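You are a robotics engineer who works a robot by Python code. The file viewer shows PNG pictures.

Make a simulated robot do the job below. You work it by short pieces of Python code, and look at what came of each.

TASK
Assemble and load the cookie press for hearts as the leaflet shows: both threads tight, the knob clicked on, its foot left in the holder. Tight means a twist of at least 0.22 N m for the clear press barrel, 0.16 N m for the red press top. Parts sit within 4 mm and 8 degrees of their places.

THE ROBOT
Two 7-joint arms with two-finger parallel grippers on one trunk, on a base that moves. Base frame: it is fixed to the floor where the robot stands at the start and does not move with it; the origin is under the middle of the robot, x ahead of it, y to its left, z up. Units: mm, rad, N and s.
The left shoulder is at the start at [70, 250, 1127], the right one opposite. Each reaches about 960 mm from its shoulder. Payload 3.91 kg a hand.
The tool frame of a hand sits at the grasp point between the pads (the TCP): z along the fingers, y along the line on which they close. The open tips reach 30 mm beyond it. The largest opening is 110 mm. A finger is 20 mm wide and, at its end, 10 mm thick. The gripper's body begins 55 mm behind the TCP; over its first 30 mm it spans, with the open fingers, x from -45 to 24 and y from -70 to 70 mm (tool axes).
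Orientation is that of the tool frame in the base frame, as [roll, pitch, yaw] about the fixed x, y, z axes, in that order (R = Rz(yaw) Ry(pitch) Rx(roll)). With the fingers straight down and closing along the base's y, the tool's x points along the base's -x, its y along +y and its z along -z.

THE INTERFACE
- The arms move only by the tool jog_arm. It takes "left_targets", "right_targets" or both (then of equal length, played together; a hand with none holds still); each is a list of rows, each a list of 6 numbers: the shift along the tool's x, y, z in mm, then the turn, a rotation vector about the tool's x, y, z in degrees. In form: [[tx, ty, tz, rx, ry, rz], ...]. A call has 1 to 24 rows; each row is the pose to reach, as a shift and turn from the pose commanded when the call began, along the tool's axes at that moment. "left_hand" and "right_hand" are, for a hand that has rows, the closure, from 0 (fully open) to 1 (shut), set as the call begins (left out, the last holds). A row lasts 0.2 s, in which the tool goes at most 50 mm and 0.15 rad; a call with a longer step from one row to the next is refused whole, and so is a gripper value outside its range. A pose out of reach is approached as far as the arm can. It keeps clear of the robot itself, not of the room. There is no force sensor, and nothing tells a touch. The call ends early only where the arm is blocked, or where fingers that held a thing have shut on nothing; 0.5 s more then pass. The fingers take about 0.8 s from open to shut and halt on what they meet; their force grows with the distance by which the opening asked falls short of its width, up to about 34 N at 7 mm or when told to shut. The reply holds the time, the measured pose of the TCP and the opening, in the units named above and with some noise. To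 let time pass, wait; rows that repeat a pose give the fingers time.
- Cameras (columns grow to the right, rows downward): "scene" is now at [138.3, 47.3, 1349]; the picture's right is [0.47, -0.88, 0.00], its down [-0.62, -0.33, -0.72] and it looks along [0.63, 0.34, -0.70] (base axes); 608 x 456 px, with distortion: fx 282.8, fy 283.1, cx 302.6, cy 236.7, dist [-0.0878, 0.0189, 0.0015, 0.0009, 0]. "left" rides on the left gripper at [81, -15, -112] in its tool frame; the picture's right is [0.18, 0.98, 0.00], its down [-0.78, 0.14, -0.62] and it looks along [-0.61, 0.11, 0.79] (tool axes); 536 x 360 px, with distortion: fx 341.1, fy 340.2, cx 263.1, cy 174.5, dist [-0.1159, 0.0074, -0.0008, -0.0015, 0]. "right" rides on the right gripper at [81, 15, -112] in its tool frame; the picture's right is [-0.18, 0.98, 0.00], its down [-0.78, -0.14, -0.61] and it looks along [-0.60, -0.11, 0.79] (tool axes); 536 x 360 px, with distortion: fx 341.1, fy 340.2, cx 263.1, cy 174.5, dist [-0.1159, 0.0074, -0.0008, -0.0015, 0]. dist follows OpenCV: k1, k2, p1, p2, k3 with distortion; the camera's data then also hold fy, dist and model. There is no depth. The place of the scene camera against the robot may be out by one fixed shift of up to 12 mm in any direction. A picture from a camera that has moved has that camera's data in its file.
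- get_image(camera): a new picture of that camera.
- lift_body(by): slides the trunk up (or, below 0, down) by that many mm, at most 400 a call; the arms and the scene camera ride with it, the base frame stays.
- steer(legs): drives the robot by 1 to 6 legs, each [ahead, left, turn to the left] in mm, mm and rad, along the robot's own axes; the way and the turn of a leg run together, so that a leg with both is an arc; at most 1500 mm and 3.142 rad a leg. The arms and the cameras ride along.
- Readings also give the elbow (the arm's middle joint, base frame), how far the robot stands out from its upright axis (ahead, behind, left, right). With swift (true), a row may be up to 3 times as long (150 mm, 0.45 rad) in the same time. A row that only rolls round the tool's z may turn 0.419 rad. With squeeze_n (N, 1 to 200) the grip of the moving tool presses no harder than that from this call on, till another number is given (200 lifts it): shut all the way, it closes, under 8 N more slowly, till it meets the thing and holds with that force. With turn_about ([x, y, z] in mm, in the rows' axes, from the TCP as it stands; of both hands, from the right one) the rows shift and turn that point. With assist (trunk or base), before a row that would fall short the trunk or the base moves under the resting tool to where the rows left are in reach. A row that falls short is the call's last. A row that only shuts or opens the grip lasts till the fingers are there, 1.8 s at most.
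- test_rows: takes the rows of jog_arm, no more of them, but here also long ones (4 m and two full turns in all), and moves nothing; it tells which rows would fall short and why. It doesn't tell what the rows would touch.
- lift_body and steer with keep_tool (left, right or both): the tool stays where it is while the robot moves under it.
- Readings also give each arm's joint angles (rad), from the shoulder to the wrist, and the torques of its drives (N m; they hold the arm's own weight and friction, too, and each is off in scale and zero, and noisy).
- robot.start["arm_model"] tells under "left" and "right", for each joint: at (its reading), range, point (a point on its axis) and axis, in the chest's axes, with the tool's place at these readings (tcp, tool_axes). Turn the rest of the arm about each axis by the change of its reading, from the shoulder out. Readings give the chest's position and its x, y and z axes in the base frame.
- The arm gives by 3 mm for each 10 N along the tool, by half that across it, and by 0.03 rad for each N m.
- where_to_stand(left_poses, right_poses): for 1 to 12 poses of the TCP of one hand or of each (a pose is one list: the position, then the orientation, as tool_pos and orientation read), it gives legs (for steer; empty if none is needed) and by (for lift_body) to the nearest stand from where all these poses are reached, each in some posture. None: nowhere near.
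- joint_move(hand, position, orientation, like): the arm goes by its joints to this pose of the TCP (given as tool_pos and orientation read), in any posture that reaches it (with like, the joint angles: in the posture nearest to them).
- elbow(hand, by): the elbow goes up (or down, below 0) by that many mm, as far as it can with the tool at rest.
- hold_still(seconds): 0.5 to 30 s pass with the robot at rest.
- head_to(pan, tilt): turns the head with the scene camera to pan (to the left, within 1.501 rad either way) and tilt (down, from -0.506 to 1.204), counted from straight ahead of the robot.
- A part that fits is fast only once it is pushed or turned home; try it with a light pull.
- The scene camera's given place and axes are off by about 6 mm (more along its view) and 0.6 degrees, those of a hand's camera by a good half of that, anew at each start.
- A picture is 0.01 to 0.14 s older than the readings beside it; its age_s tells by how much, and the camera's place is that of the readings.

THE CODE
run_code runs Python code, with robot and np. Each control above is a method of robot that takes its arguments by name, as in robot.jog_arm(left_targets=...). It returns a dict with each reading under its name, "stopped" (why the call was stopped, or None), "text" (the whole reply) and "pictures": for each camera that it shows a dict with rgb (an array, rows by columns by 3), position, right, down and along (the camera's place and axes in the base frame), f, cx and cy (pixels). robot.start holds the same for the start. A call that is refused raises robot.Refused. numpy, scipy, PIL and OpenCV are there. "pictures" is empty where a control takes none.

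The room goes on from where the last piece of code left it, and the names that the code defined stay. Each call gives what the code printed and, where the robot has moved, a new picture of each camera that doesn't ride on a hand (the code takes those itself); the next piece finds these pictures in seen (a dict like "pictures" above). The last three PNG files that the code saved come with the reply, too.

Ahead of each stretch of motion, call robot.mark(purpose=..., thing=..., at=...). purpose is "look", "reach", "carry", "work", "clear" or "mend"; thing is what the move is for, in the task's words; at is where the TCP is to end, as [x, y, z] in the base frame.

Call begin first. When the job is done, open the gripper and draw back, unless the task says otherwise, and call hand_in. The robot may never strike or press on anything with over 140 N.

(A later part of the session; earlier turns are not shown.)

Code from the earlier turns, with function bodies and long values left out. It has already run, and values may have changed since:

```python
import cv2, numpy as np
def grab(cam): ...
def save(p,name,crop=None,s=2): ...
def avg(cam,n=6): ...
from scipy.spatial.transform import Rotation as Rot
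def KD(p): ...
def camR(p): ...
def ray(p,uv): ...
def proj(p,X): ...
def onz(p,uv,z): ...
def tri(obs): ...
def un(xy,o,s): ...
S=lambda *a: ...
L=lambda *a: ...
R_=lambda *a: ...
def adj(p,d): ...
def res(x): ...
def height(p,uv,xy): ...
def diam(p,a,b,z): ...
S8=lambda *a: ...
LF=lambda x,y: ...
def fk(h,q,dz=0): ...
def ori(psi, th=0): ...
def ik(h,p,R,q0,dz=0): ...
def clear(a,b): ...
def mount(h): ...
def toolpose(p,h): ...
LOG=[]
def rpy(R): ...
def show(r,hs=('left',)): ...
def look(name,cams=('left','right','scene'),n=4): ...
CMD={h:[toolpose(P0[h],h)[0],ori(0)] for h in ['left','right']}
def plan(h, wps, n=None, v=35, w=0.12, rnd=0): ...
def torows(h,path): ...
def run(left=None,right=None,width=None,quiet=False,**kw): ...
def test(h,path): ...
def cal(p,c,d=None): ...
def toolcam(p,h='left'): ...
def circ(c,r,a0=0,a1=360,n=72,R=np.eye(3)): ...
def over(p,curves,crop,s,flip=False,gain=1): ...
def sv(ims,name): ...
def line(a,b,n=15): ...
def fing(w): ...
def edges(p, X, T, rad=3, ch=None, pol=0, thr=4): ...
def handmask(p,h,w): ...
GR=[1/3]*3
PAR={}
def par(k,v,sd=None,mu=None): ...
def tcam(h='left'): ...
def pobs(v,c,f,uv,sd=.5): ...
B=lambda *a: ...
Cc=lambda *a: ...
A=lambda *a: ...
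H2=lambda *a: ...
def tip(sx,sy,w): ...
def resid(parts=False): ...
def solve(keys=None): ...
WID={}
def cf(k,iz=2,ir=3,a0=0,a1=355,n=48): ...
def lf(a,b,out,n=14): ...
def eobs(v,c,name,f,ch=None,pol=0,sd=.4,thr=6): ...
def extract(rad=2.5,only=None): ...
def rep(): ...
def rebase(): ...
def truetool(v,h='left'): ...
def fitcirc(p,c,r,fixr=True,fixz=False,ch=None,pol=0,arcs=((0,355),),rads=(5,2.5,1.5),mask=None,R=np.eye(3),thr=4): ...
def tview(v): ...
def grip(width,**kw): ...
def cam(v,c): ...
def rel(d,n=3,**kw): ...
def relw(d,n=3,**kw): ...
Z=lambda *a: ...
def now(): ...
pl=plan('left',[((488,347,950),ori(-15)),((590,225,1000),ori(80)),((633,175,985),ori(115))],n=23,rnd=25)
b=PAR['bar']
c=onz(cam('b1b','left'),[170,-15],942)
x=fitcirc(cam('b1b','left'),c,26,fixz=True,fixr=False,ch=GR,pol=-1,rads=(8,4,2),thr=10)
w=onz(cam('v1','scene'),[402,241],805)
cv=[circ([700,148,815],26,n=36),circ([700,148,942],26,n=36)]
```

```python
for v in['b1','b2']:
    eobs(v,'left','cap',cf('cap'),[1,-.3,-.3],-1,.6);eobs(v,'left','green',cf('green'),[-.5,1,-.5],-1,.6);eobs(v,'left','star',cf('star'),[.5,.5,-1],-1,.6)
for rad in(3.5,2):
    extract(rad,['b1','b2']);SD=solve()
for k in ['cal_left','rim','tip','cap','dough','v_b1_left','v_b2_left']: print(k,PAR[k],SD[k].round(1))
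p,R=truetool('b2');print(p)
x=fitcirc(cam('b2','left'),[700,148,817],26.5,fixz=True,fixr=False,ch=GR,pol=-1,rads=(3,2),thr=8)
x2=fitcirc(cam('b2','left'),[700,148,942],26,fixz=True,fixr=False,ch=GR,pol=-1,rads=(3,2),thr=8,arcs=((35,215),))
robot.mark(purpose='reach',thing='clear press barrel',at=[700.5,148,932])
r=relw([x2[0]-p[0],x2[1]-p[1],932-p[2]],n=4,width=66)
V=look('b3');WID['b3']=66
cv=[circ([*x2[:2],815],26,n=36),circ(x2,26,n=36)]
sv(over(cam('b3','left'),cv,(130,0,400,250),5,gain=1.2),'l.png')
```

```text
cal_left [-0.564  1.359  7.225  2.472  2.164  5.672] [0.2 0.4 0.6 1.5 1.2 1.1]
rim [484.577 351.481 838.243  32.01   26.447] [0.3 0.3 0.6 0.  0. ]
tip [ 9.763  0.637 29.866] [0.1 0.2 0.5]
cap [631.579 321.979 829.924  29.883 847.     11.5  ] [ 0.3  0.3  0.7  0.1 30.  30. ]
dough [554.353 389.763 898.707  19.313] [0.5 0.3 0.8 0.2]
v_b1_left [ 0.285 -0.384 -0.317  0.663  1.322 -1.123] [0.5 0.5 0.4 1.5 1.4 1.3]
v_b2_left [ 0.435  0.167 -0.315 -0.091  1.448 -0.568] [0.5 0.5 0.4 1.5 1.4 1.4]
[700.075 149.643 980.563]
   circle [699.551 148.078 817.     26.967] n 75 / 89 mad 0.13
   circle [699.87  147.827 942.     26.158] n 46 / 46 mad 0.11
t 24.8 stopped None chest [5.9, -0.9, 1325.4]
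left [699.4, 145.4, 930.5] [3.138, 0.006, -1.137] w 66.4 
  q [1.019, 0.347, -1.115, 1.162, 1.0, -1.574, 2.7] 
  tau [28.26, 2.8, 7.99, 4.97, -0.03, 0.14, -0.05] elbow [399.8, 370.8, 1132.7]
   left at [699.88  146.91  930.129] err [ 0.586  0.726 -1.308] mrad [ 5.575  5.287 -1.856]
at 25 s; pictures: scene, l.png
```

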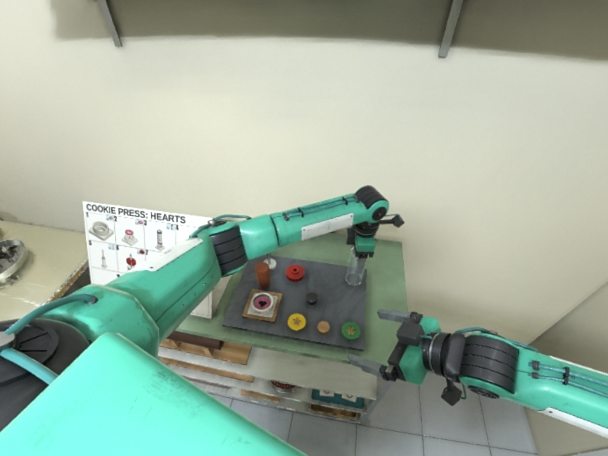

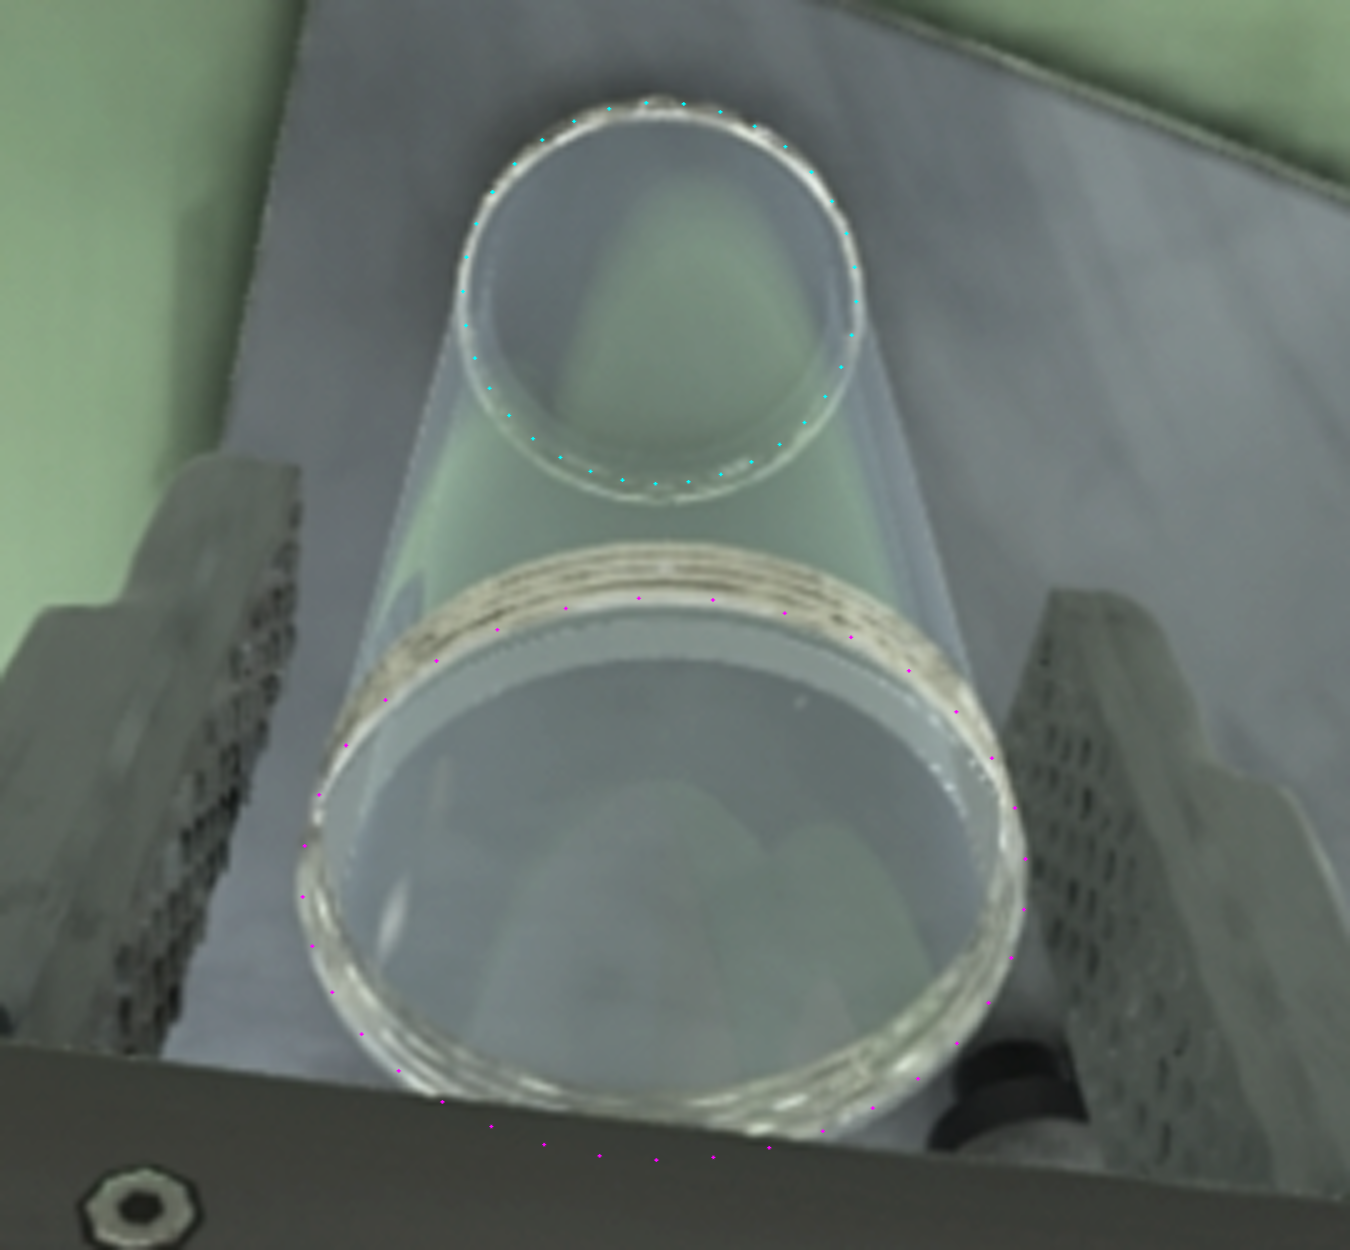

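```python
def barfit(v):
    t=tview(v)
    a=fitcirc(t,[-1,0,111],27,fixz=True,fixr=False,ch=GR,pol=-1,rads=(4,2),thr=8)
    b=fitcirc(t,[-1,0,-4],26.1,fixz=True,fixr=True,ch=GR,pol=-1,rads=(4,2),thr=8,arcs=((-70,50),))
    return a,b
a,b=barfit('b3')
p,R=now();d=np.array([699.8,147.9])-p[:2];print(d)
r=relw([*(d*.6),0],n=1,width=0,squeeze_n=30)
r=grip(0)
V=look('b4');a,b=barfit('b4')
sv(over(tview('b4'),[circ(a,a[3]),circ(b,b[3])],(130,0,400,250),5,gain=1.2),'l.png')
```

```text
circle [ -0.456  -0.577 111.     26.704] n 84 / 89 mad 0.13
   circle [-1.132 -0.397 -4.    26.1  ] n 27 / 31 mad 0.14
[-0.04   1.545]
t 25.7 stopped None chest [5.8, -1.0, 1325.3]
left [700.2, 146.6, 930.4] [3.141, 0.0, -1.137] w 49.7 
  q [1.018, 0.349, -1.112, 1.162, 1.002, -1.571, 2.697] 
  tau [28.86, 2.37, 7.38, 4.83, -0.04, -0.02, -0.02] elbow [398.3, 368.3, 1135.1]
   left at [700.247 147.347 929.591] err [ 0.976  0.235 -1.846] mrad [ 1.445  1.973 -1.816]
t 26.0 stopped None chest [5.8, -0.9, 1325.3]
left [700.2, 146.6, 930.4] [3.141, 0.0, -1.137] w 49.6 
  q [1.018, 0.349, -1.112, 1.162, 1.002, -1.571, 2.697] 
  tau [28.39, 2.65, 7.6, 5.19, 0.02, 0.01, -0.08] elbow [398.3, 368.3, 1135.1]
   left at [700.177 147.336 929.572] err [ 0.906  0.225 -1.865] mrad [ 1.314  1.759 -1.908]
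   circle [  0.045   0.037 111.     26.7  ] n 78 / 89 mad 0.11
   circle [-0.613  0.181 -4.    26.1  ] n 28 / 31 mad 0.19
at 26 s; pictures: scene, l.png
```

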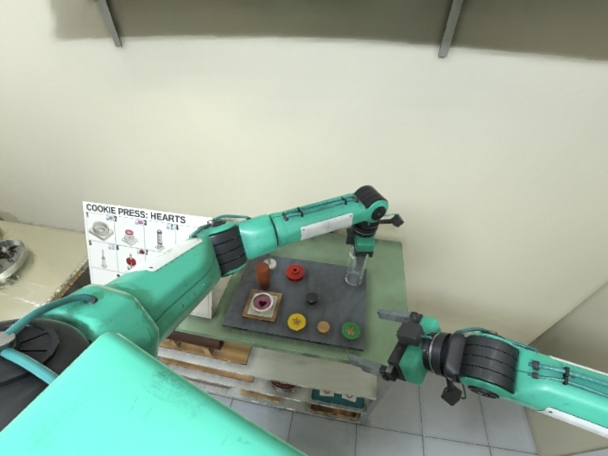

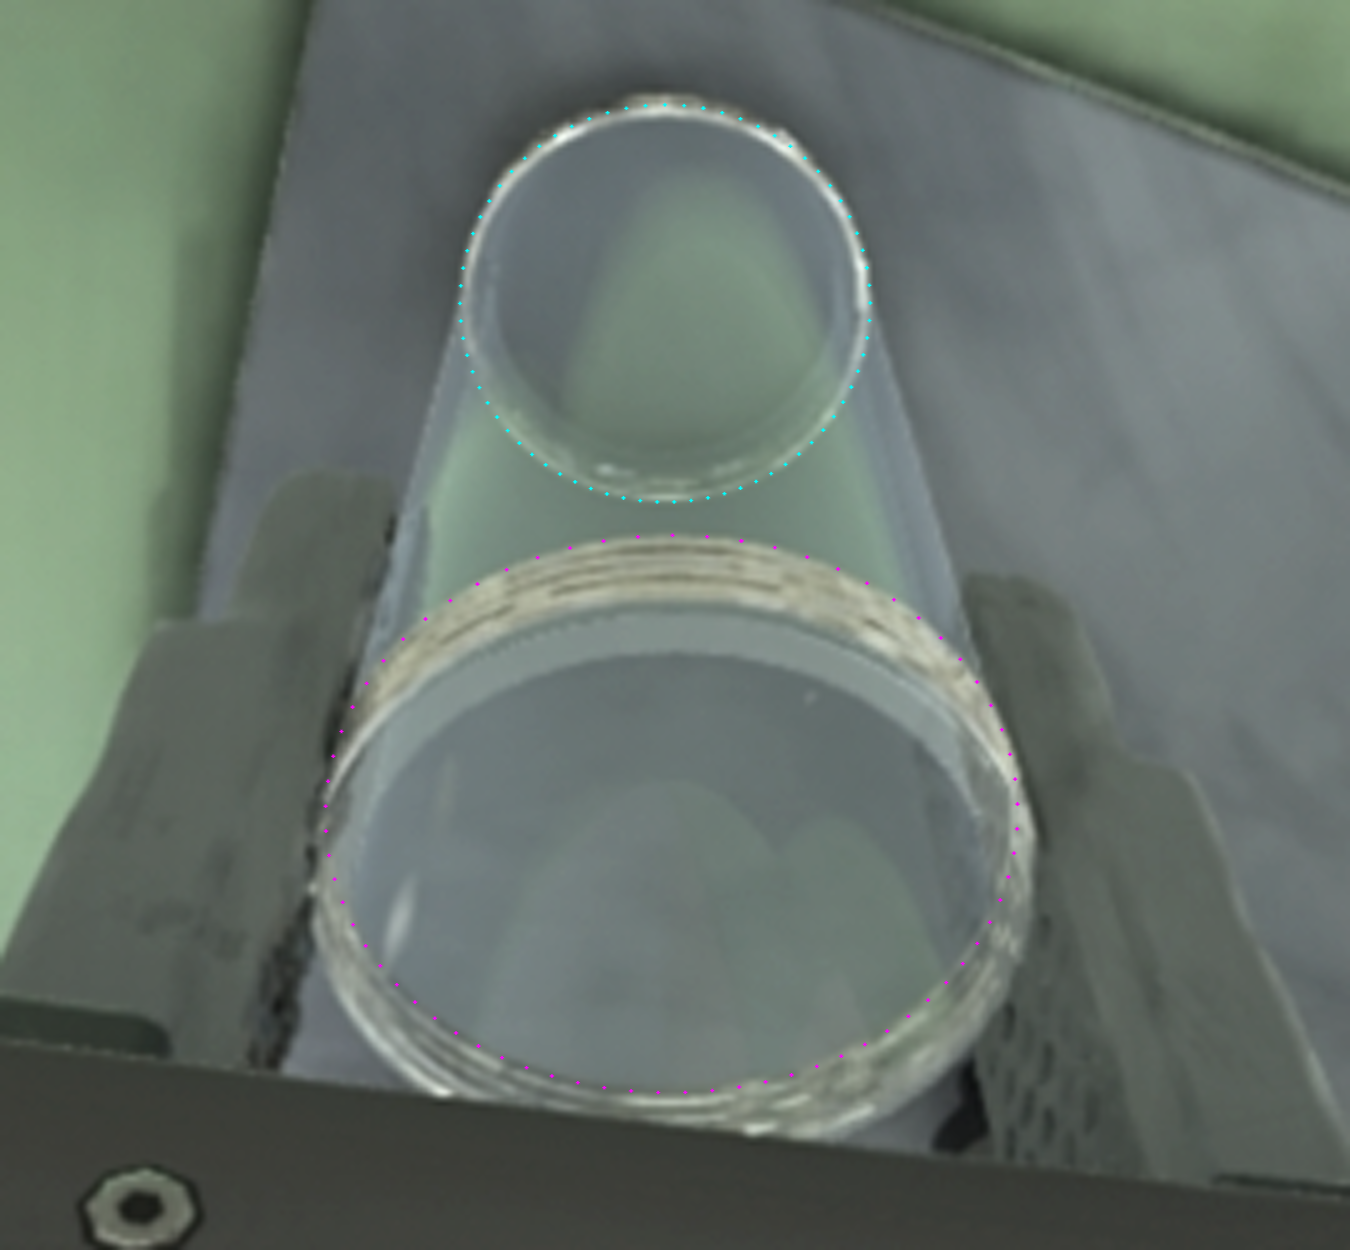

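```python
robot.mark(purpose='carry',thing='clear press barrel',at=[484.6,351.5,960])
p=CMD['left'][0]
pl=plan('left',[(p+[-3,3,50],None),((497,339,985),None),((485,350.3,961),None)],rnd=20,v=30)
r=run(pl)
V=look('b5');WID['b5']=50
sv(over(cam('b5','left'),[circ(PAR['rim'],32),circ(PAR['rim'],26.4),[PAR[k] for k in['hNR','hFR','hFL','hNL']]],(170,0,360,140),7,gain=1.1),'l.png')
sv(over(cam('b5','right'),[circ(PAR['rim'],32,n=24)],(215,0,325,150),7,flip=True),'r.png')
```

```text
t 29.6 stopped None chest [4.8, 1.2, 1325.6]
left [485.8, 349.4, 960.3] [3.14, 0.0, -1.137] w 49.6 
  q [0.691, 1.086, -0.97, 1.977, 1.148, -1.525, 2.787] 
  tau [15.98, 14.1, 8.63, 4.14, -0.06, 0.18, -0.08] elbow [208.3, 594.5, 1179.6]
   left at [485.079 349.631 960.705] err [ 0.079 -0.669 -0.295] mrad [-0.688  1.08  -2.309]
at 30 s; pictures: scene, l.png, r.png
```

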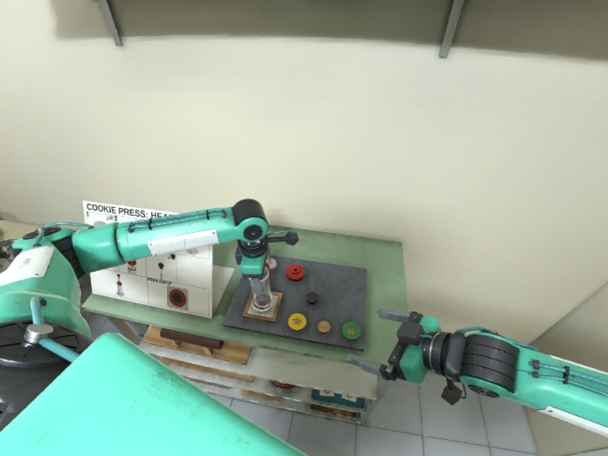

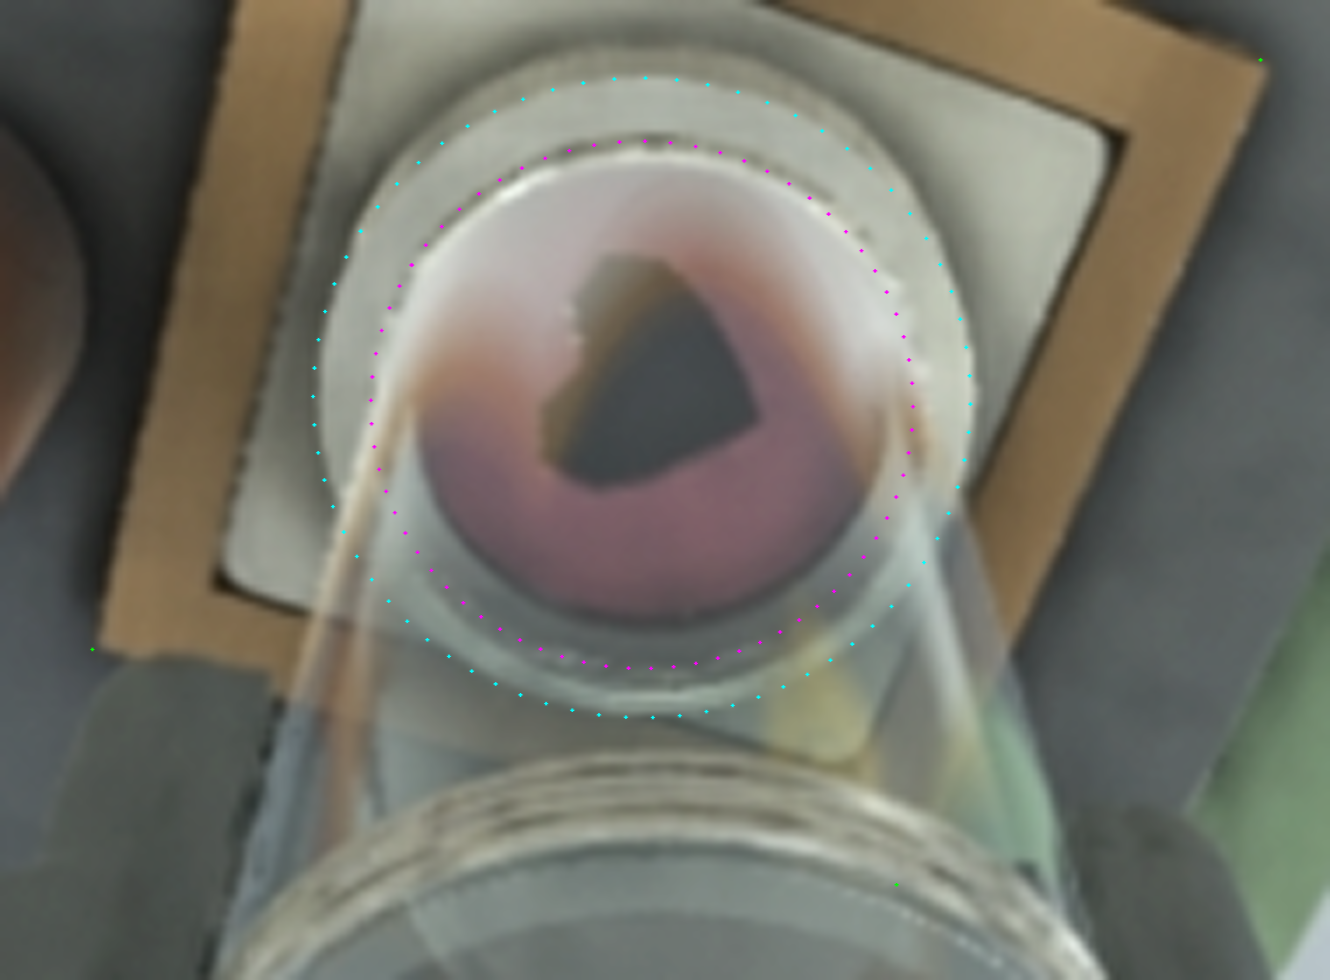

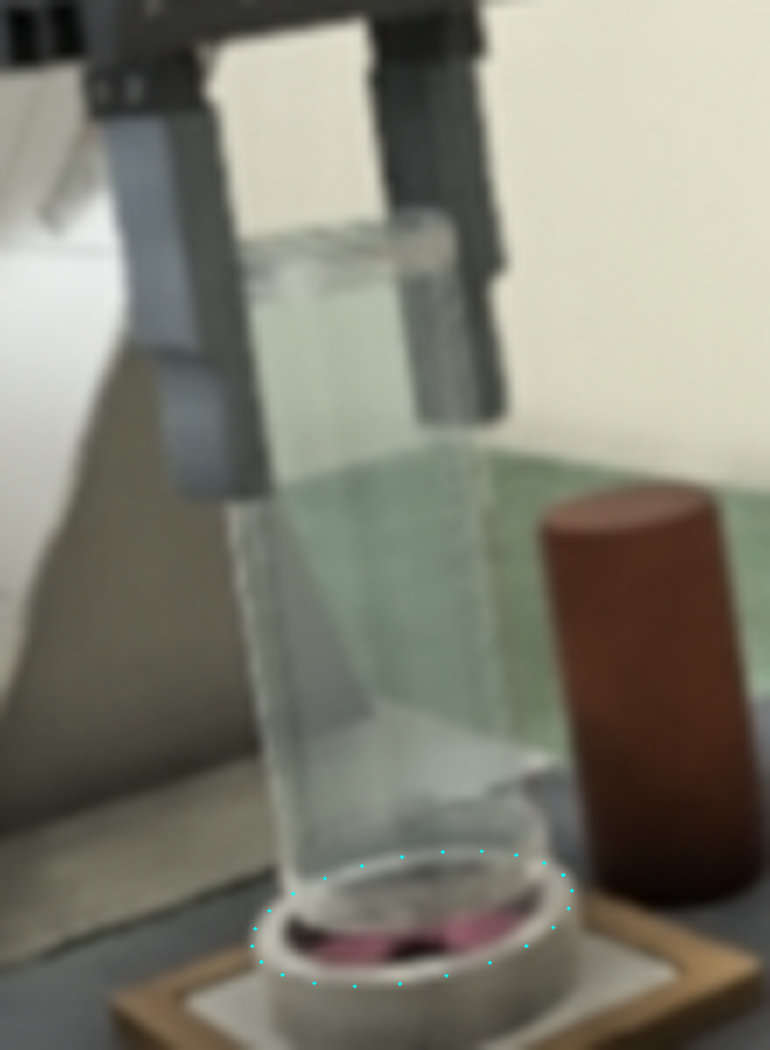

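```python
Z=lambda *a:un(a,(170,0),7)
pobs('b5','left','hNR',Z(1270,68));pobs('b5','left','hFL',Z(96,646))
eobs('b5','left','rimo',cf('rim',a0=180,a1=400,n=36),GR,-1)
eobs('b5','left','hf',lf('hFR','hFL',[.95,.3,0]),[1,0,-1],-1,.6)
for rad in(3,2):
    extract(rad,['b5']);SD=solve()
for k in ['cal_left','rim','tip','v_b5_left']: print(k,PAR[k],SD[k].round(1))
p,R=truetool('b5');c=R.T@(PAR['rim'][:3]-p);print(p,c)
x=fitcirc(tview('b5'),c,32,fixz=True,ch=GR,pol=-1,arcs=((-110,100),),rads=(2,1.5))
for v in['b4','b5']: a,b=barfit(v)
cv=[circ([0,0,115],25.3),circ([0,0,108],26.1)]
sv([over(tview(v),cv,(210,5,315,115),7) for v in['b4','b5']],'l.png')
```

```text
cal_left [-0.545  1.428  7.174  2.824  2.043  5.42 ] [0.2 0.4 0.6 1.5 1.2 1.1]
rim [484.532 351.435 838.181  32.011  26.452] [0.3 0.2 0.6 0.  0. ]
tip [ 9.759  0.649 29.865] [0.1 0.2 0.5]
v_b5_left [-0.234  0.173 -0.262 -0.231 -0.197 -1.341] [0.4 0.4 0.4 1.7 1.6 1.9]
[485.298 349.786 961.035] [ -1.79   -0.042 122.855]
   circle [ -1.802  -0.01  122.855  32.   ] n 48 / 53 mad 0.13
   circle [  0.075   0.    111.     26.701] n 78 / 89 mad 0.12
   circle [-0.629  0.21  -4.    26.1  ] n 28 / 31 mad 0.18
   circle [ -0.771   0.253 111.     27.226] n 64 / 89 mad 0.33
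   circle [-0.627  0.131 -4.    26.1  ] n 24 / 31 mad 0.2
at 30 s; pictures: l.png
```

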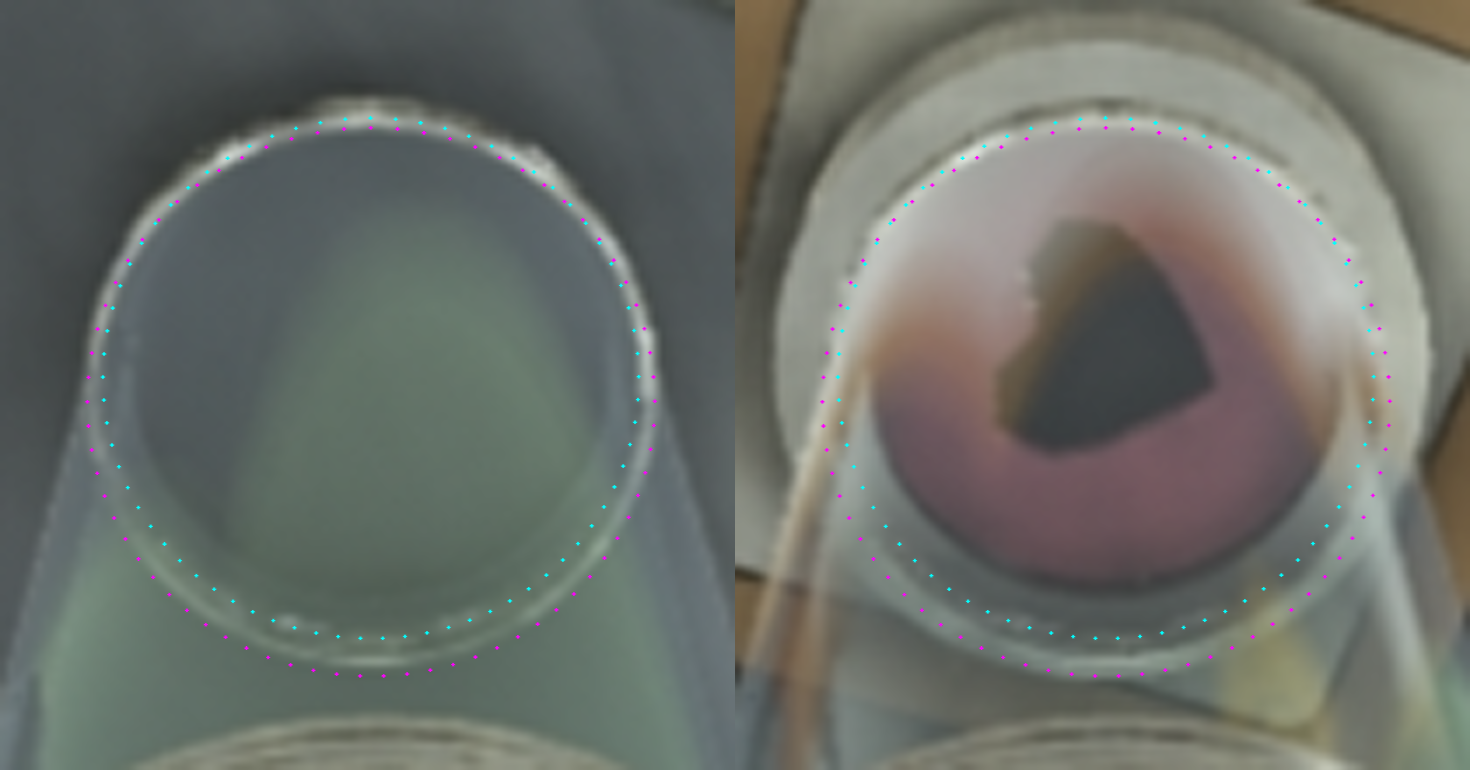

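```python
robot.mark(purpose='carry',thing='clear press barrel',at=[484.6,351.5,947])
def rimtool(v):
    p,R=now();c=R.T@(PAR['rim'][:3]-p);print(' pred',c)
    return fitcirc(tview(v),c,32,fixz=True,ch=GR,pol=-1,arcs=((-110,100),),rads=(3,2,1.5))
r=rel([-1.9,0,5],n=3)
V=look('b6');WID['b6']=50;x=rimtool('b6')
sv([over(tview('b6'),[circ(x,32)],(200,0,325,125),7),over(cam('b6','right'),[],(225,0,305,70),10,flip=True)],'l.png')
```

```text
t 30.4 stopped None chest [4.7, 1.3, 1325.6]
left [484.1, 350.7, 956.6] [3.14, 0.0, -1.137] w 49.6 
  q [0.682, 1.087, -0.974, 1.974, 1.141, -1.515, 2.784] 
  tau [16.4, 13.69, 8.95, 3.93, -0.04, 0.14, -0.11] elbow [205.0, 596.9, 1176.2]
   left at [483.932 352.079 956.179] err [-0.265  0.057  0.179] mrad [-0.837  2.834 -1.551]
 pred [  0.325  -0.566 117.857]
   circle [  0.315  -1.015 117.857  32.   ] n 45 / 53 mad 0.14
at 30 s; pictures: scene, l.png
```

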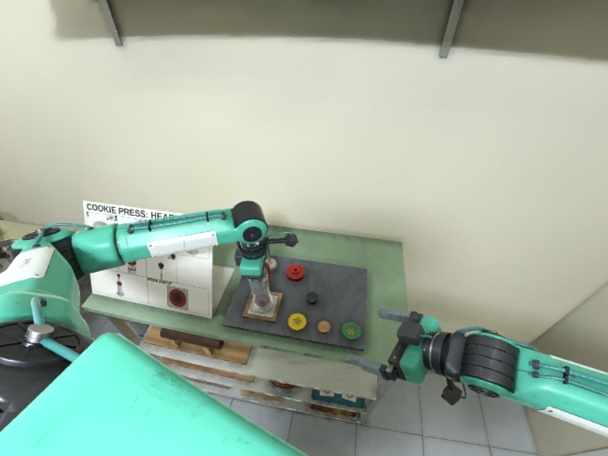

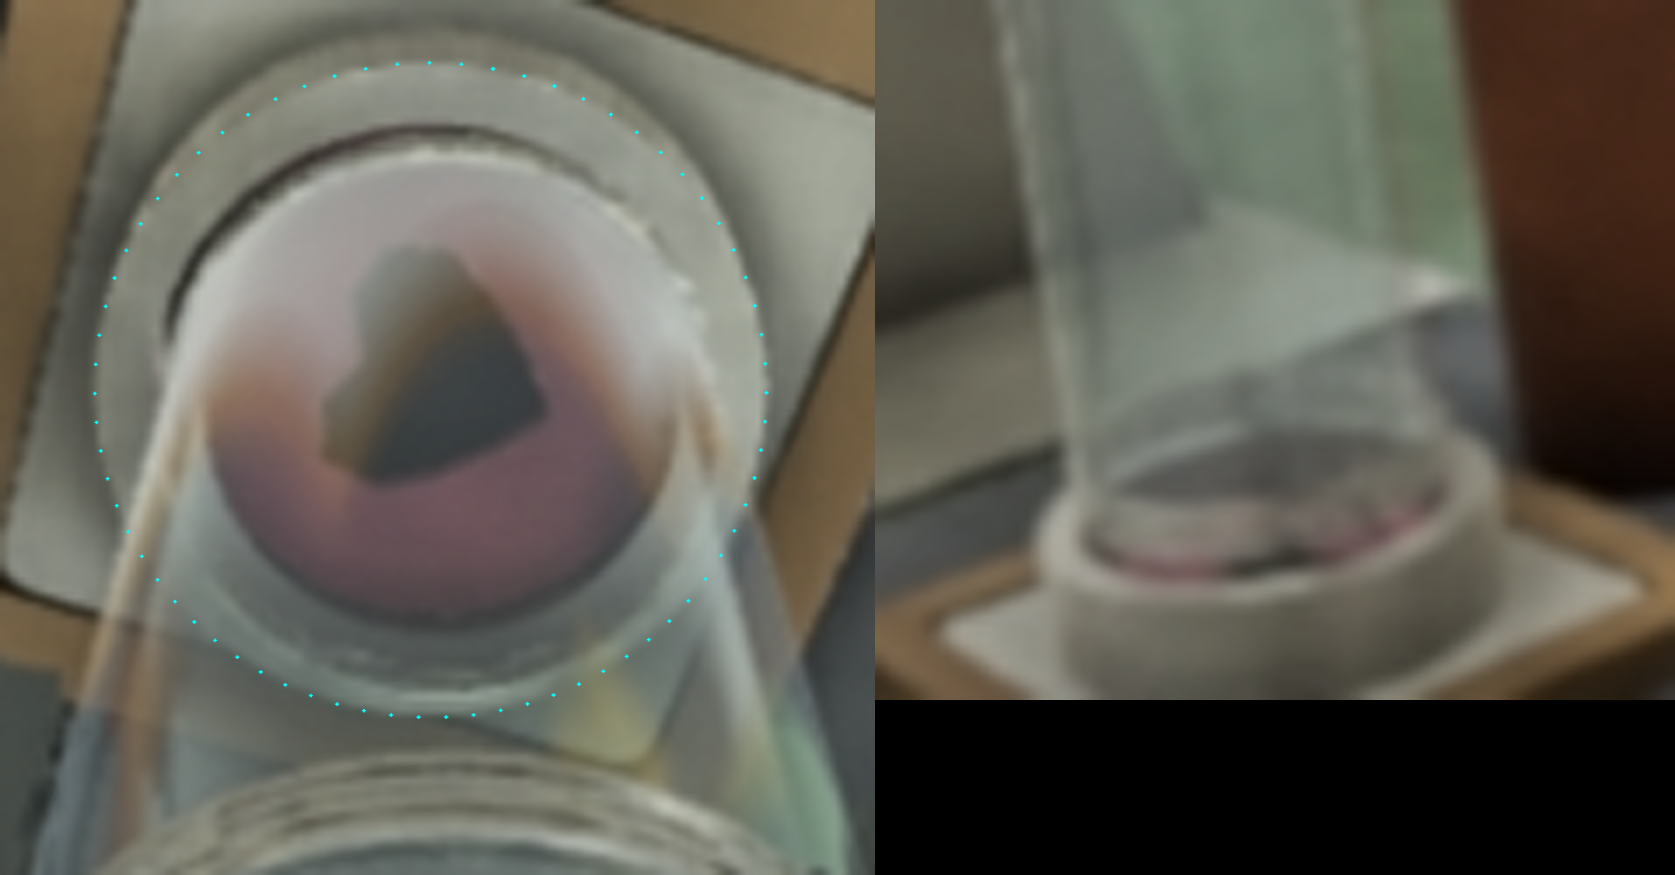

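```python
p,R=CMD['left']
r=run([(p+R@[0,-.7,1],R),(p+R@[0,-.8,4],R),(p+R@[0,-.8,7],R),(p+R@[0,-.8,10],R)])
V=look('b7');WID['b7']=50;x=rimtool('b7');barfit('b7')
sv([over(tview('b7'),[circ(x,32)],(200,0,325,125),7),over(cam('b7','right'),[],(225,0,305,70),10,flip=True)],'l.png')
```

```text
t 31.5 stopped None chest [3.3, -0.4, 1325.6]
left [484.9, 351.0, 950.8] [3.139, 0.004, -1.134] w 49.6 
  q [0.675, 1.082, -0.977, 1.96, 1.131, -1.506, 2.779] 
  tau [13.43, 13.04, 6.67, 2.68, -0.32, 0.33, -0.04] elbow [207.6, 594.4, 1175.4]
   left at [485.399 350.914 950.237] err [ 0.477 -1.447  4.237] mrad [ 2.458  3.601 -0.842]
 pred [ -0.177   0.375 111.991]
   circle [  0.959  -0.098 111.991  32.   ] n 47 / 53 mad 0.15
   circle [ -2.069   0.548 111.     28.415] n 61 / 89 mad 0.44
   circle [-0.632  0.141 -4.    26.1  ] n 23 / 31 mad 0.21
at 32 s; pictures: scene, l.png
```

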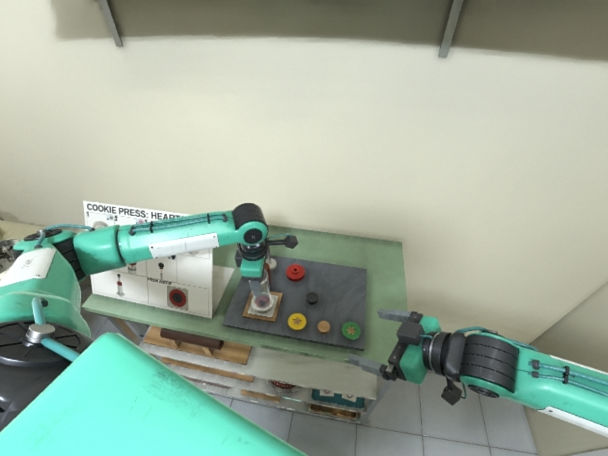

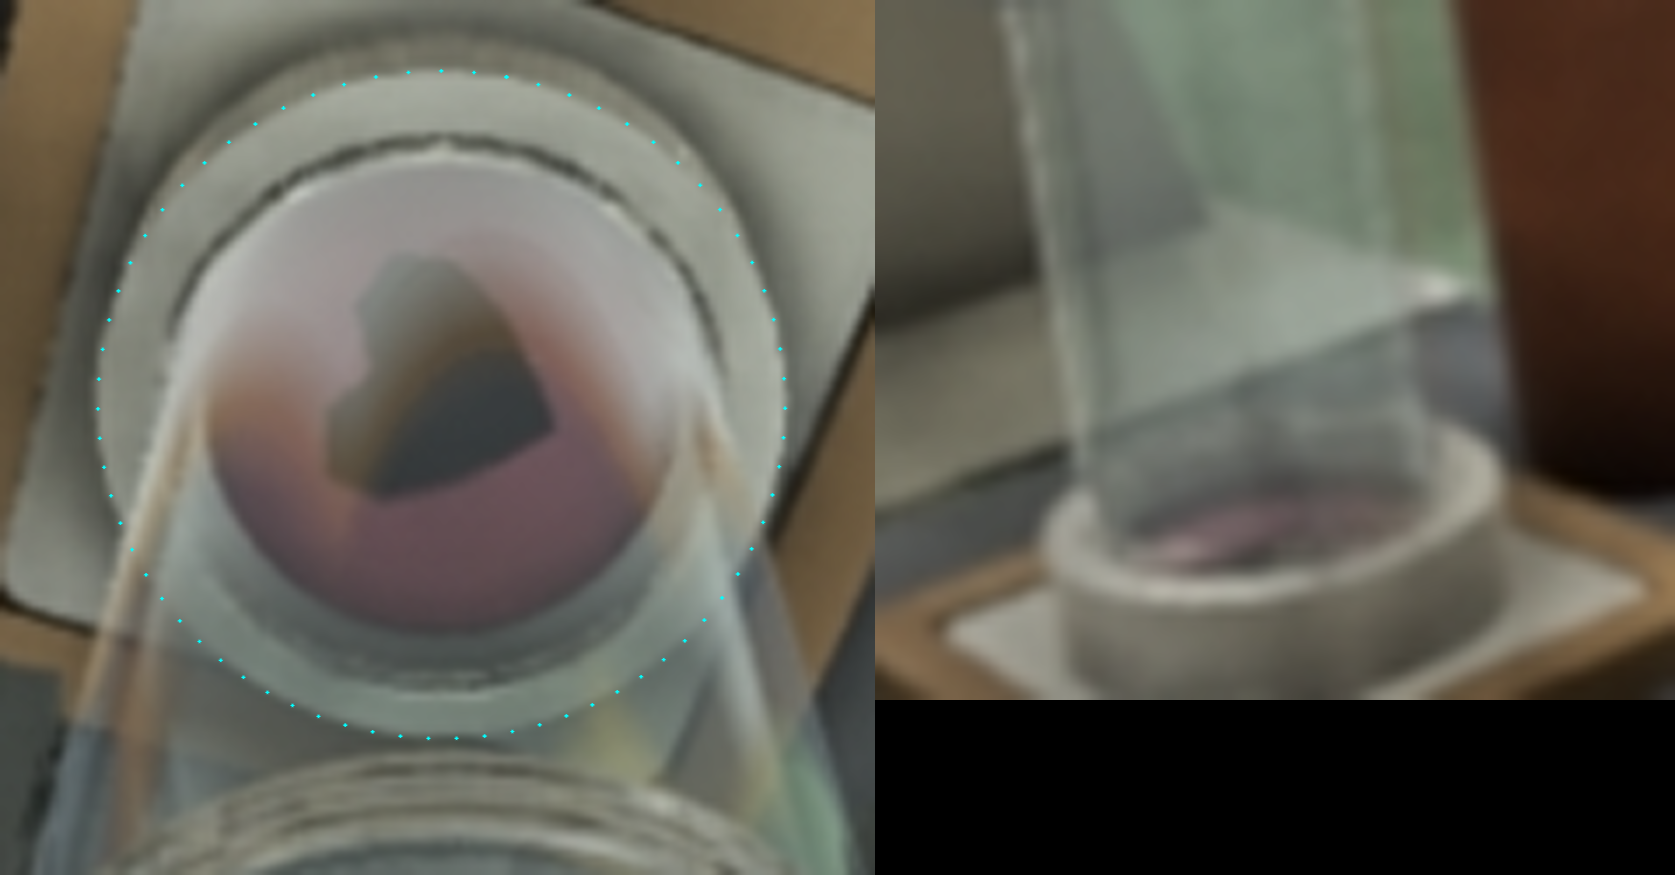

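```python
def screw(deg,dz,axis,step=8,**kw):
    # clockwise (seen from above) by deg about the vertical through axis (command frame), sinking dz
    p,R=CMD['left'];n=int(np.ceil(abs(deg)/step));a=np.r_[axis[:2],0];path=[]
    for u in np.linspace(0,1,n+1)[1:]:
        Q=Rot.from_euler('z',-deg*u,degrees=True).as_matrix();path.append((a+Q@(p-a)-[0,0,dz*u],Q@R))
    r=run(path,**kw);R=CMD['left'][1];print('  psi',np.degrees(np.arctan2(-R[0,1],R[1,1])).round(1),'cmd',CMD['left'][0]);return r
robot.mark(purpose='work',thing='clear press barrel',at=[484.6,351.5,941])
AX=CMD['left'][0][:2]+[-.1,-.4];print(AX)
r=screw(88,0,AX,squeeze_n=14)
V=look('b8');WID['b8']=50;x=rimtool('b8');barfit('b8')
sv([over(tview(v),[],(170,0,360,240),4) for v in['b7','b8']],'l.png')
```

```text
[484.822 351.96 ]
t 34.1 stopped None chest [3.8, 0.7, 1325.9]
left [485.4, 350.8, 950.3] [3.141, 0.003, -2.667] w 49.9 
  q [0.796, 1.114, -1.136, 1.963, 1.162, -1.436, 1.276] 
  tau [13.48, 11.81, 5.91, 2.83, -0.08, -0.29, -0.08] elbow [214.0, 599.9, 1195.3]
   left at [485.86  351.586 949.595] err [ 0.634 -0.288  3.595] mrad [ 2.242 -2.78   0.985]
  psi 27.0 cmd [485.225 351.874 946.   ]
 pred [  1.526   0.546 111.412]
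   circle [  1.003  -0.109 111.412  32.   ] n 47 / 53 mad 0.14
   circle [  0.451   0.002 111.     26.04 ] n 48 / 89 mad 0.15
   circle [-0.619  0.205 -4.    26.1  ] n 31 / 31 mad 0.17
at 34 s; pictures: scene, l.png
```

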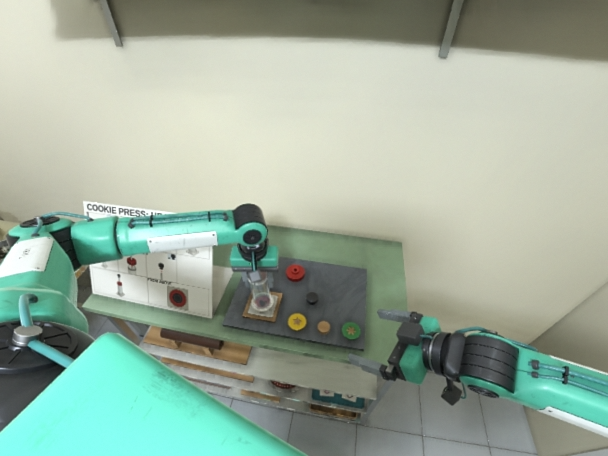

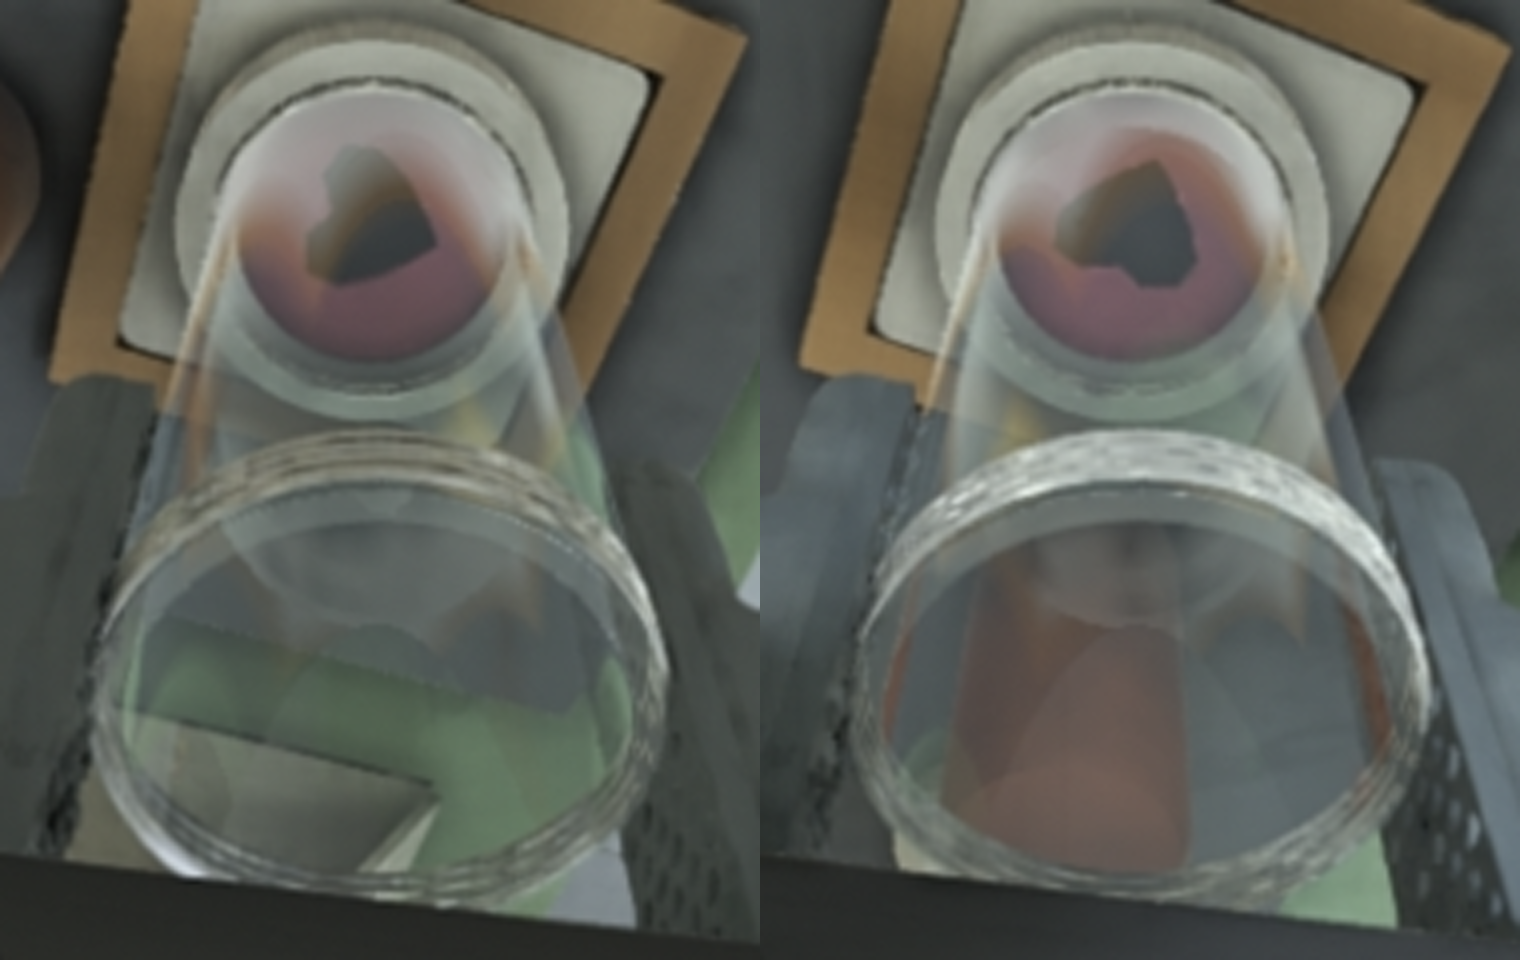

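```python
r=screw(120,0.5,AX)
if abs(r['left_joint torques'][6])<.22:
    r=screw(112,0.5,AX)
V=look('b9');WID['b9']=50;x=rimtool('b9');barfit('b9')
sv([over(tview('b9'),[],(170,0,360,240),4),over(cam('b9','right'),[],(215,0,325,150),6,flip=True)],'l.png')
```

```text
t 37.5 stopped None chest [3.6, 0.8, 1326.0]
left [484.5, 350.4, 949.6] [-3.141, 0.003, 1.518] w 49.9 
  q [0.941, 1.136, -1.319, 1.962, 1.206, -1.368, -0.794] 
  tau [15.34, 10.4, 8.11, 1.77, -0.34, 0.15, -0.14] elbow [220.1, 604.9, 1219.9]
   left at [484.594 351.189 948.171] err [ 0.048 -0.464  2.671] mrad [-2.185  0.768 -0.746]
  psi -93.0 cmd [484.546 351.654 945.5  ]
t 40.6 stopped None chest [2.6, -0.4, 1327.2]
left [484.2, 351.4, 948.9] [3.14, 0.004, -0.433] w 49.9 
  q [1.049, 1.143, -1.452, 1.958, 1.23, -1.325, -2.728] 
  tau [15.38, 9.08, 6.86, 1.86, -0.32, 0.4, -0.11] elbow [233.9, 607.6, 1237.9]
   left at [483.958 352.02  947.982] err [-0.683 -0.31   2.982] mrad [1.181 3.222 2.769]
  psi 155.0 cmd [484.642 352.331 945.   ]
 pred [  0.805   0.294 109.908]
   circle [  0.751  -0.077 109.908  32.   ] n 51 / 53 mad 0.13
   circle [  0.126   0.02  111.     26.044] n 44 / 89 mad 0.11
   circle [-0.543  0.19  -4.    26.1  ] n 19 / 31 mad 0.3
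at 41 s; pictures: scene, l.png
```

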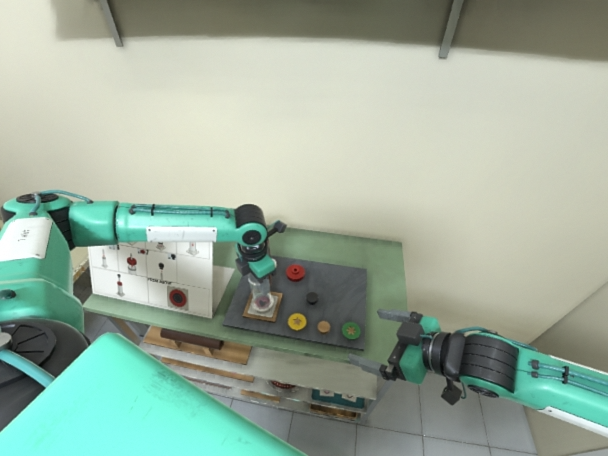

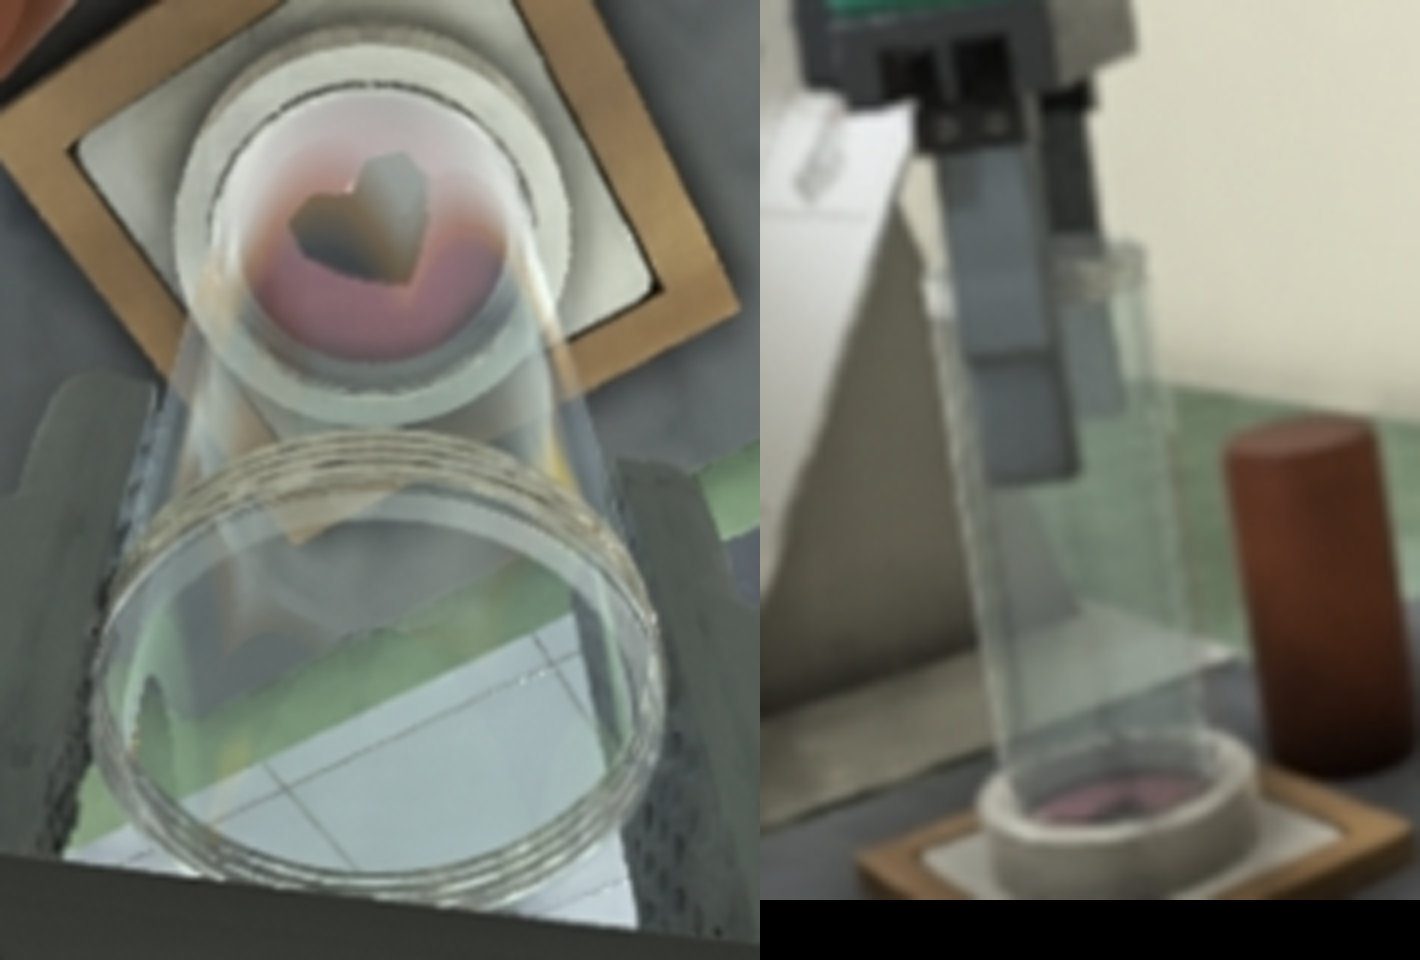

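```python
def roll(deg,dz=0,step=22,wait=0,**kw):
    # about the tool's own z, clockwise>0; the first row takes the sink
    p,R=CMD['left'];p=p-[0,0,dz];sg=np.sign(deg);a0=min(7,abs(deg));n=int(np.ceil((abs(deg)-2*a0)/step))
    an=[0]*wait+(list(np.linspace(a0,abs(deg)-a0,n+1)) if n>0 else [])+[abs(deg)]
    r=run([(p,R@Rot.from_euler('z',sg*a,degrees=True).as_matrix()) for a in an],**kw)
    R=CMD['left'][1];print('  psi',np.degrees(np.arctan2(-R[0,1],R[1,1])).round(1),'cmd',CMD['left'][0]);return r
def torows(h,path):
    p0,R0=CMD[h];out=[];prev=np.zeros(3)
    for p,R in path:
        v=Rot.from_matrix(R0.T@R).as_rotvec();a=np.linalg.norm(v)
        if a>1e-6: v=min([v*(a+k*2*np.pi)/a for k in(-1,0,1)],key=lambda u:np.linalg.norm(u-prev))
        prev=v;out.append([float(round(x,4)) for x in np.r_[R0.T@(p-p0),np.degrees(v)]])
    return out
print(robot.test_rows(left_targets=[[0,0,0,0,0,-a] for a in np.linspace(20,320,16).tolist()])['text'])
r=roll(-320,wait=2,width=66)
V=look('b10');WID['b10']=66;x=rimtool('b10')
sv([over(tview('b10'),[circ([0,0,-15],26.1)],(140,0,390,240),4),over(cam('b10','right'),[],(215,0,325,150),6,flip=True)],'l.png')
```

```text
every row is in reach
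t 44.8 stopped None chest [4.2, 0.9, 1327.3]
left [482.8, 352.0, 947.0] [3.14, -0.001, -1.132] w 65.9 
  q [0.667, 1.084, -0.979, 1.96, 1.126, -1.494, 2.779] 
  tau [15.98, 14.08, 8.2, 4.1, -0.02, 0.05, -0.14] elbow [201.2, 595.4, 1173.8]
   left at [484.671 353.634 947.193] err [0.03  1.304 2.193] mrad [-0.593  0.69  -0.051]
  psi 115.0 cmd [484.642 352.331 945.   ]
 pred [  1.659   0.033 108.566]
   circle [  0.841  -0.071 108.566  32.   ] n 50 / 53 mad 0.2
at 45 s; pictures: scene, l.png
```

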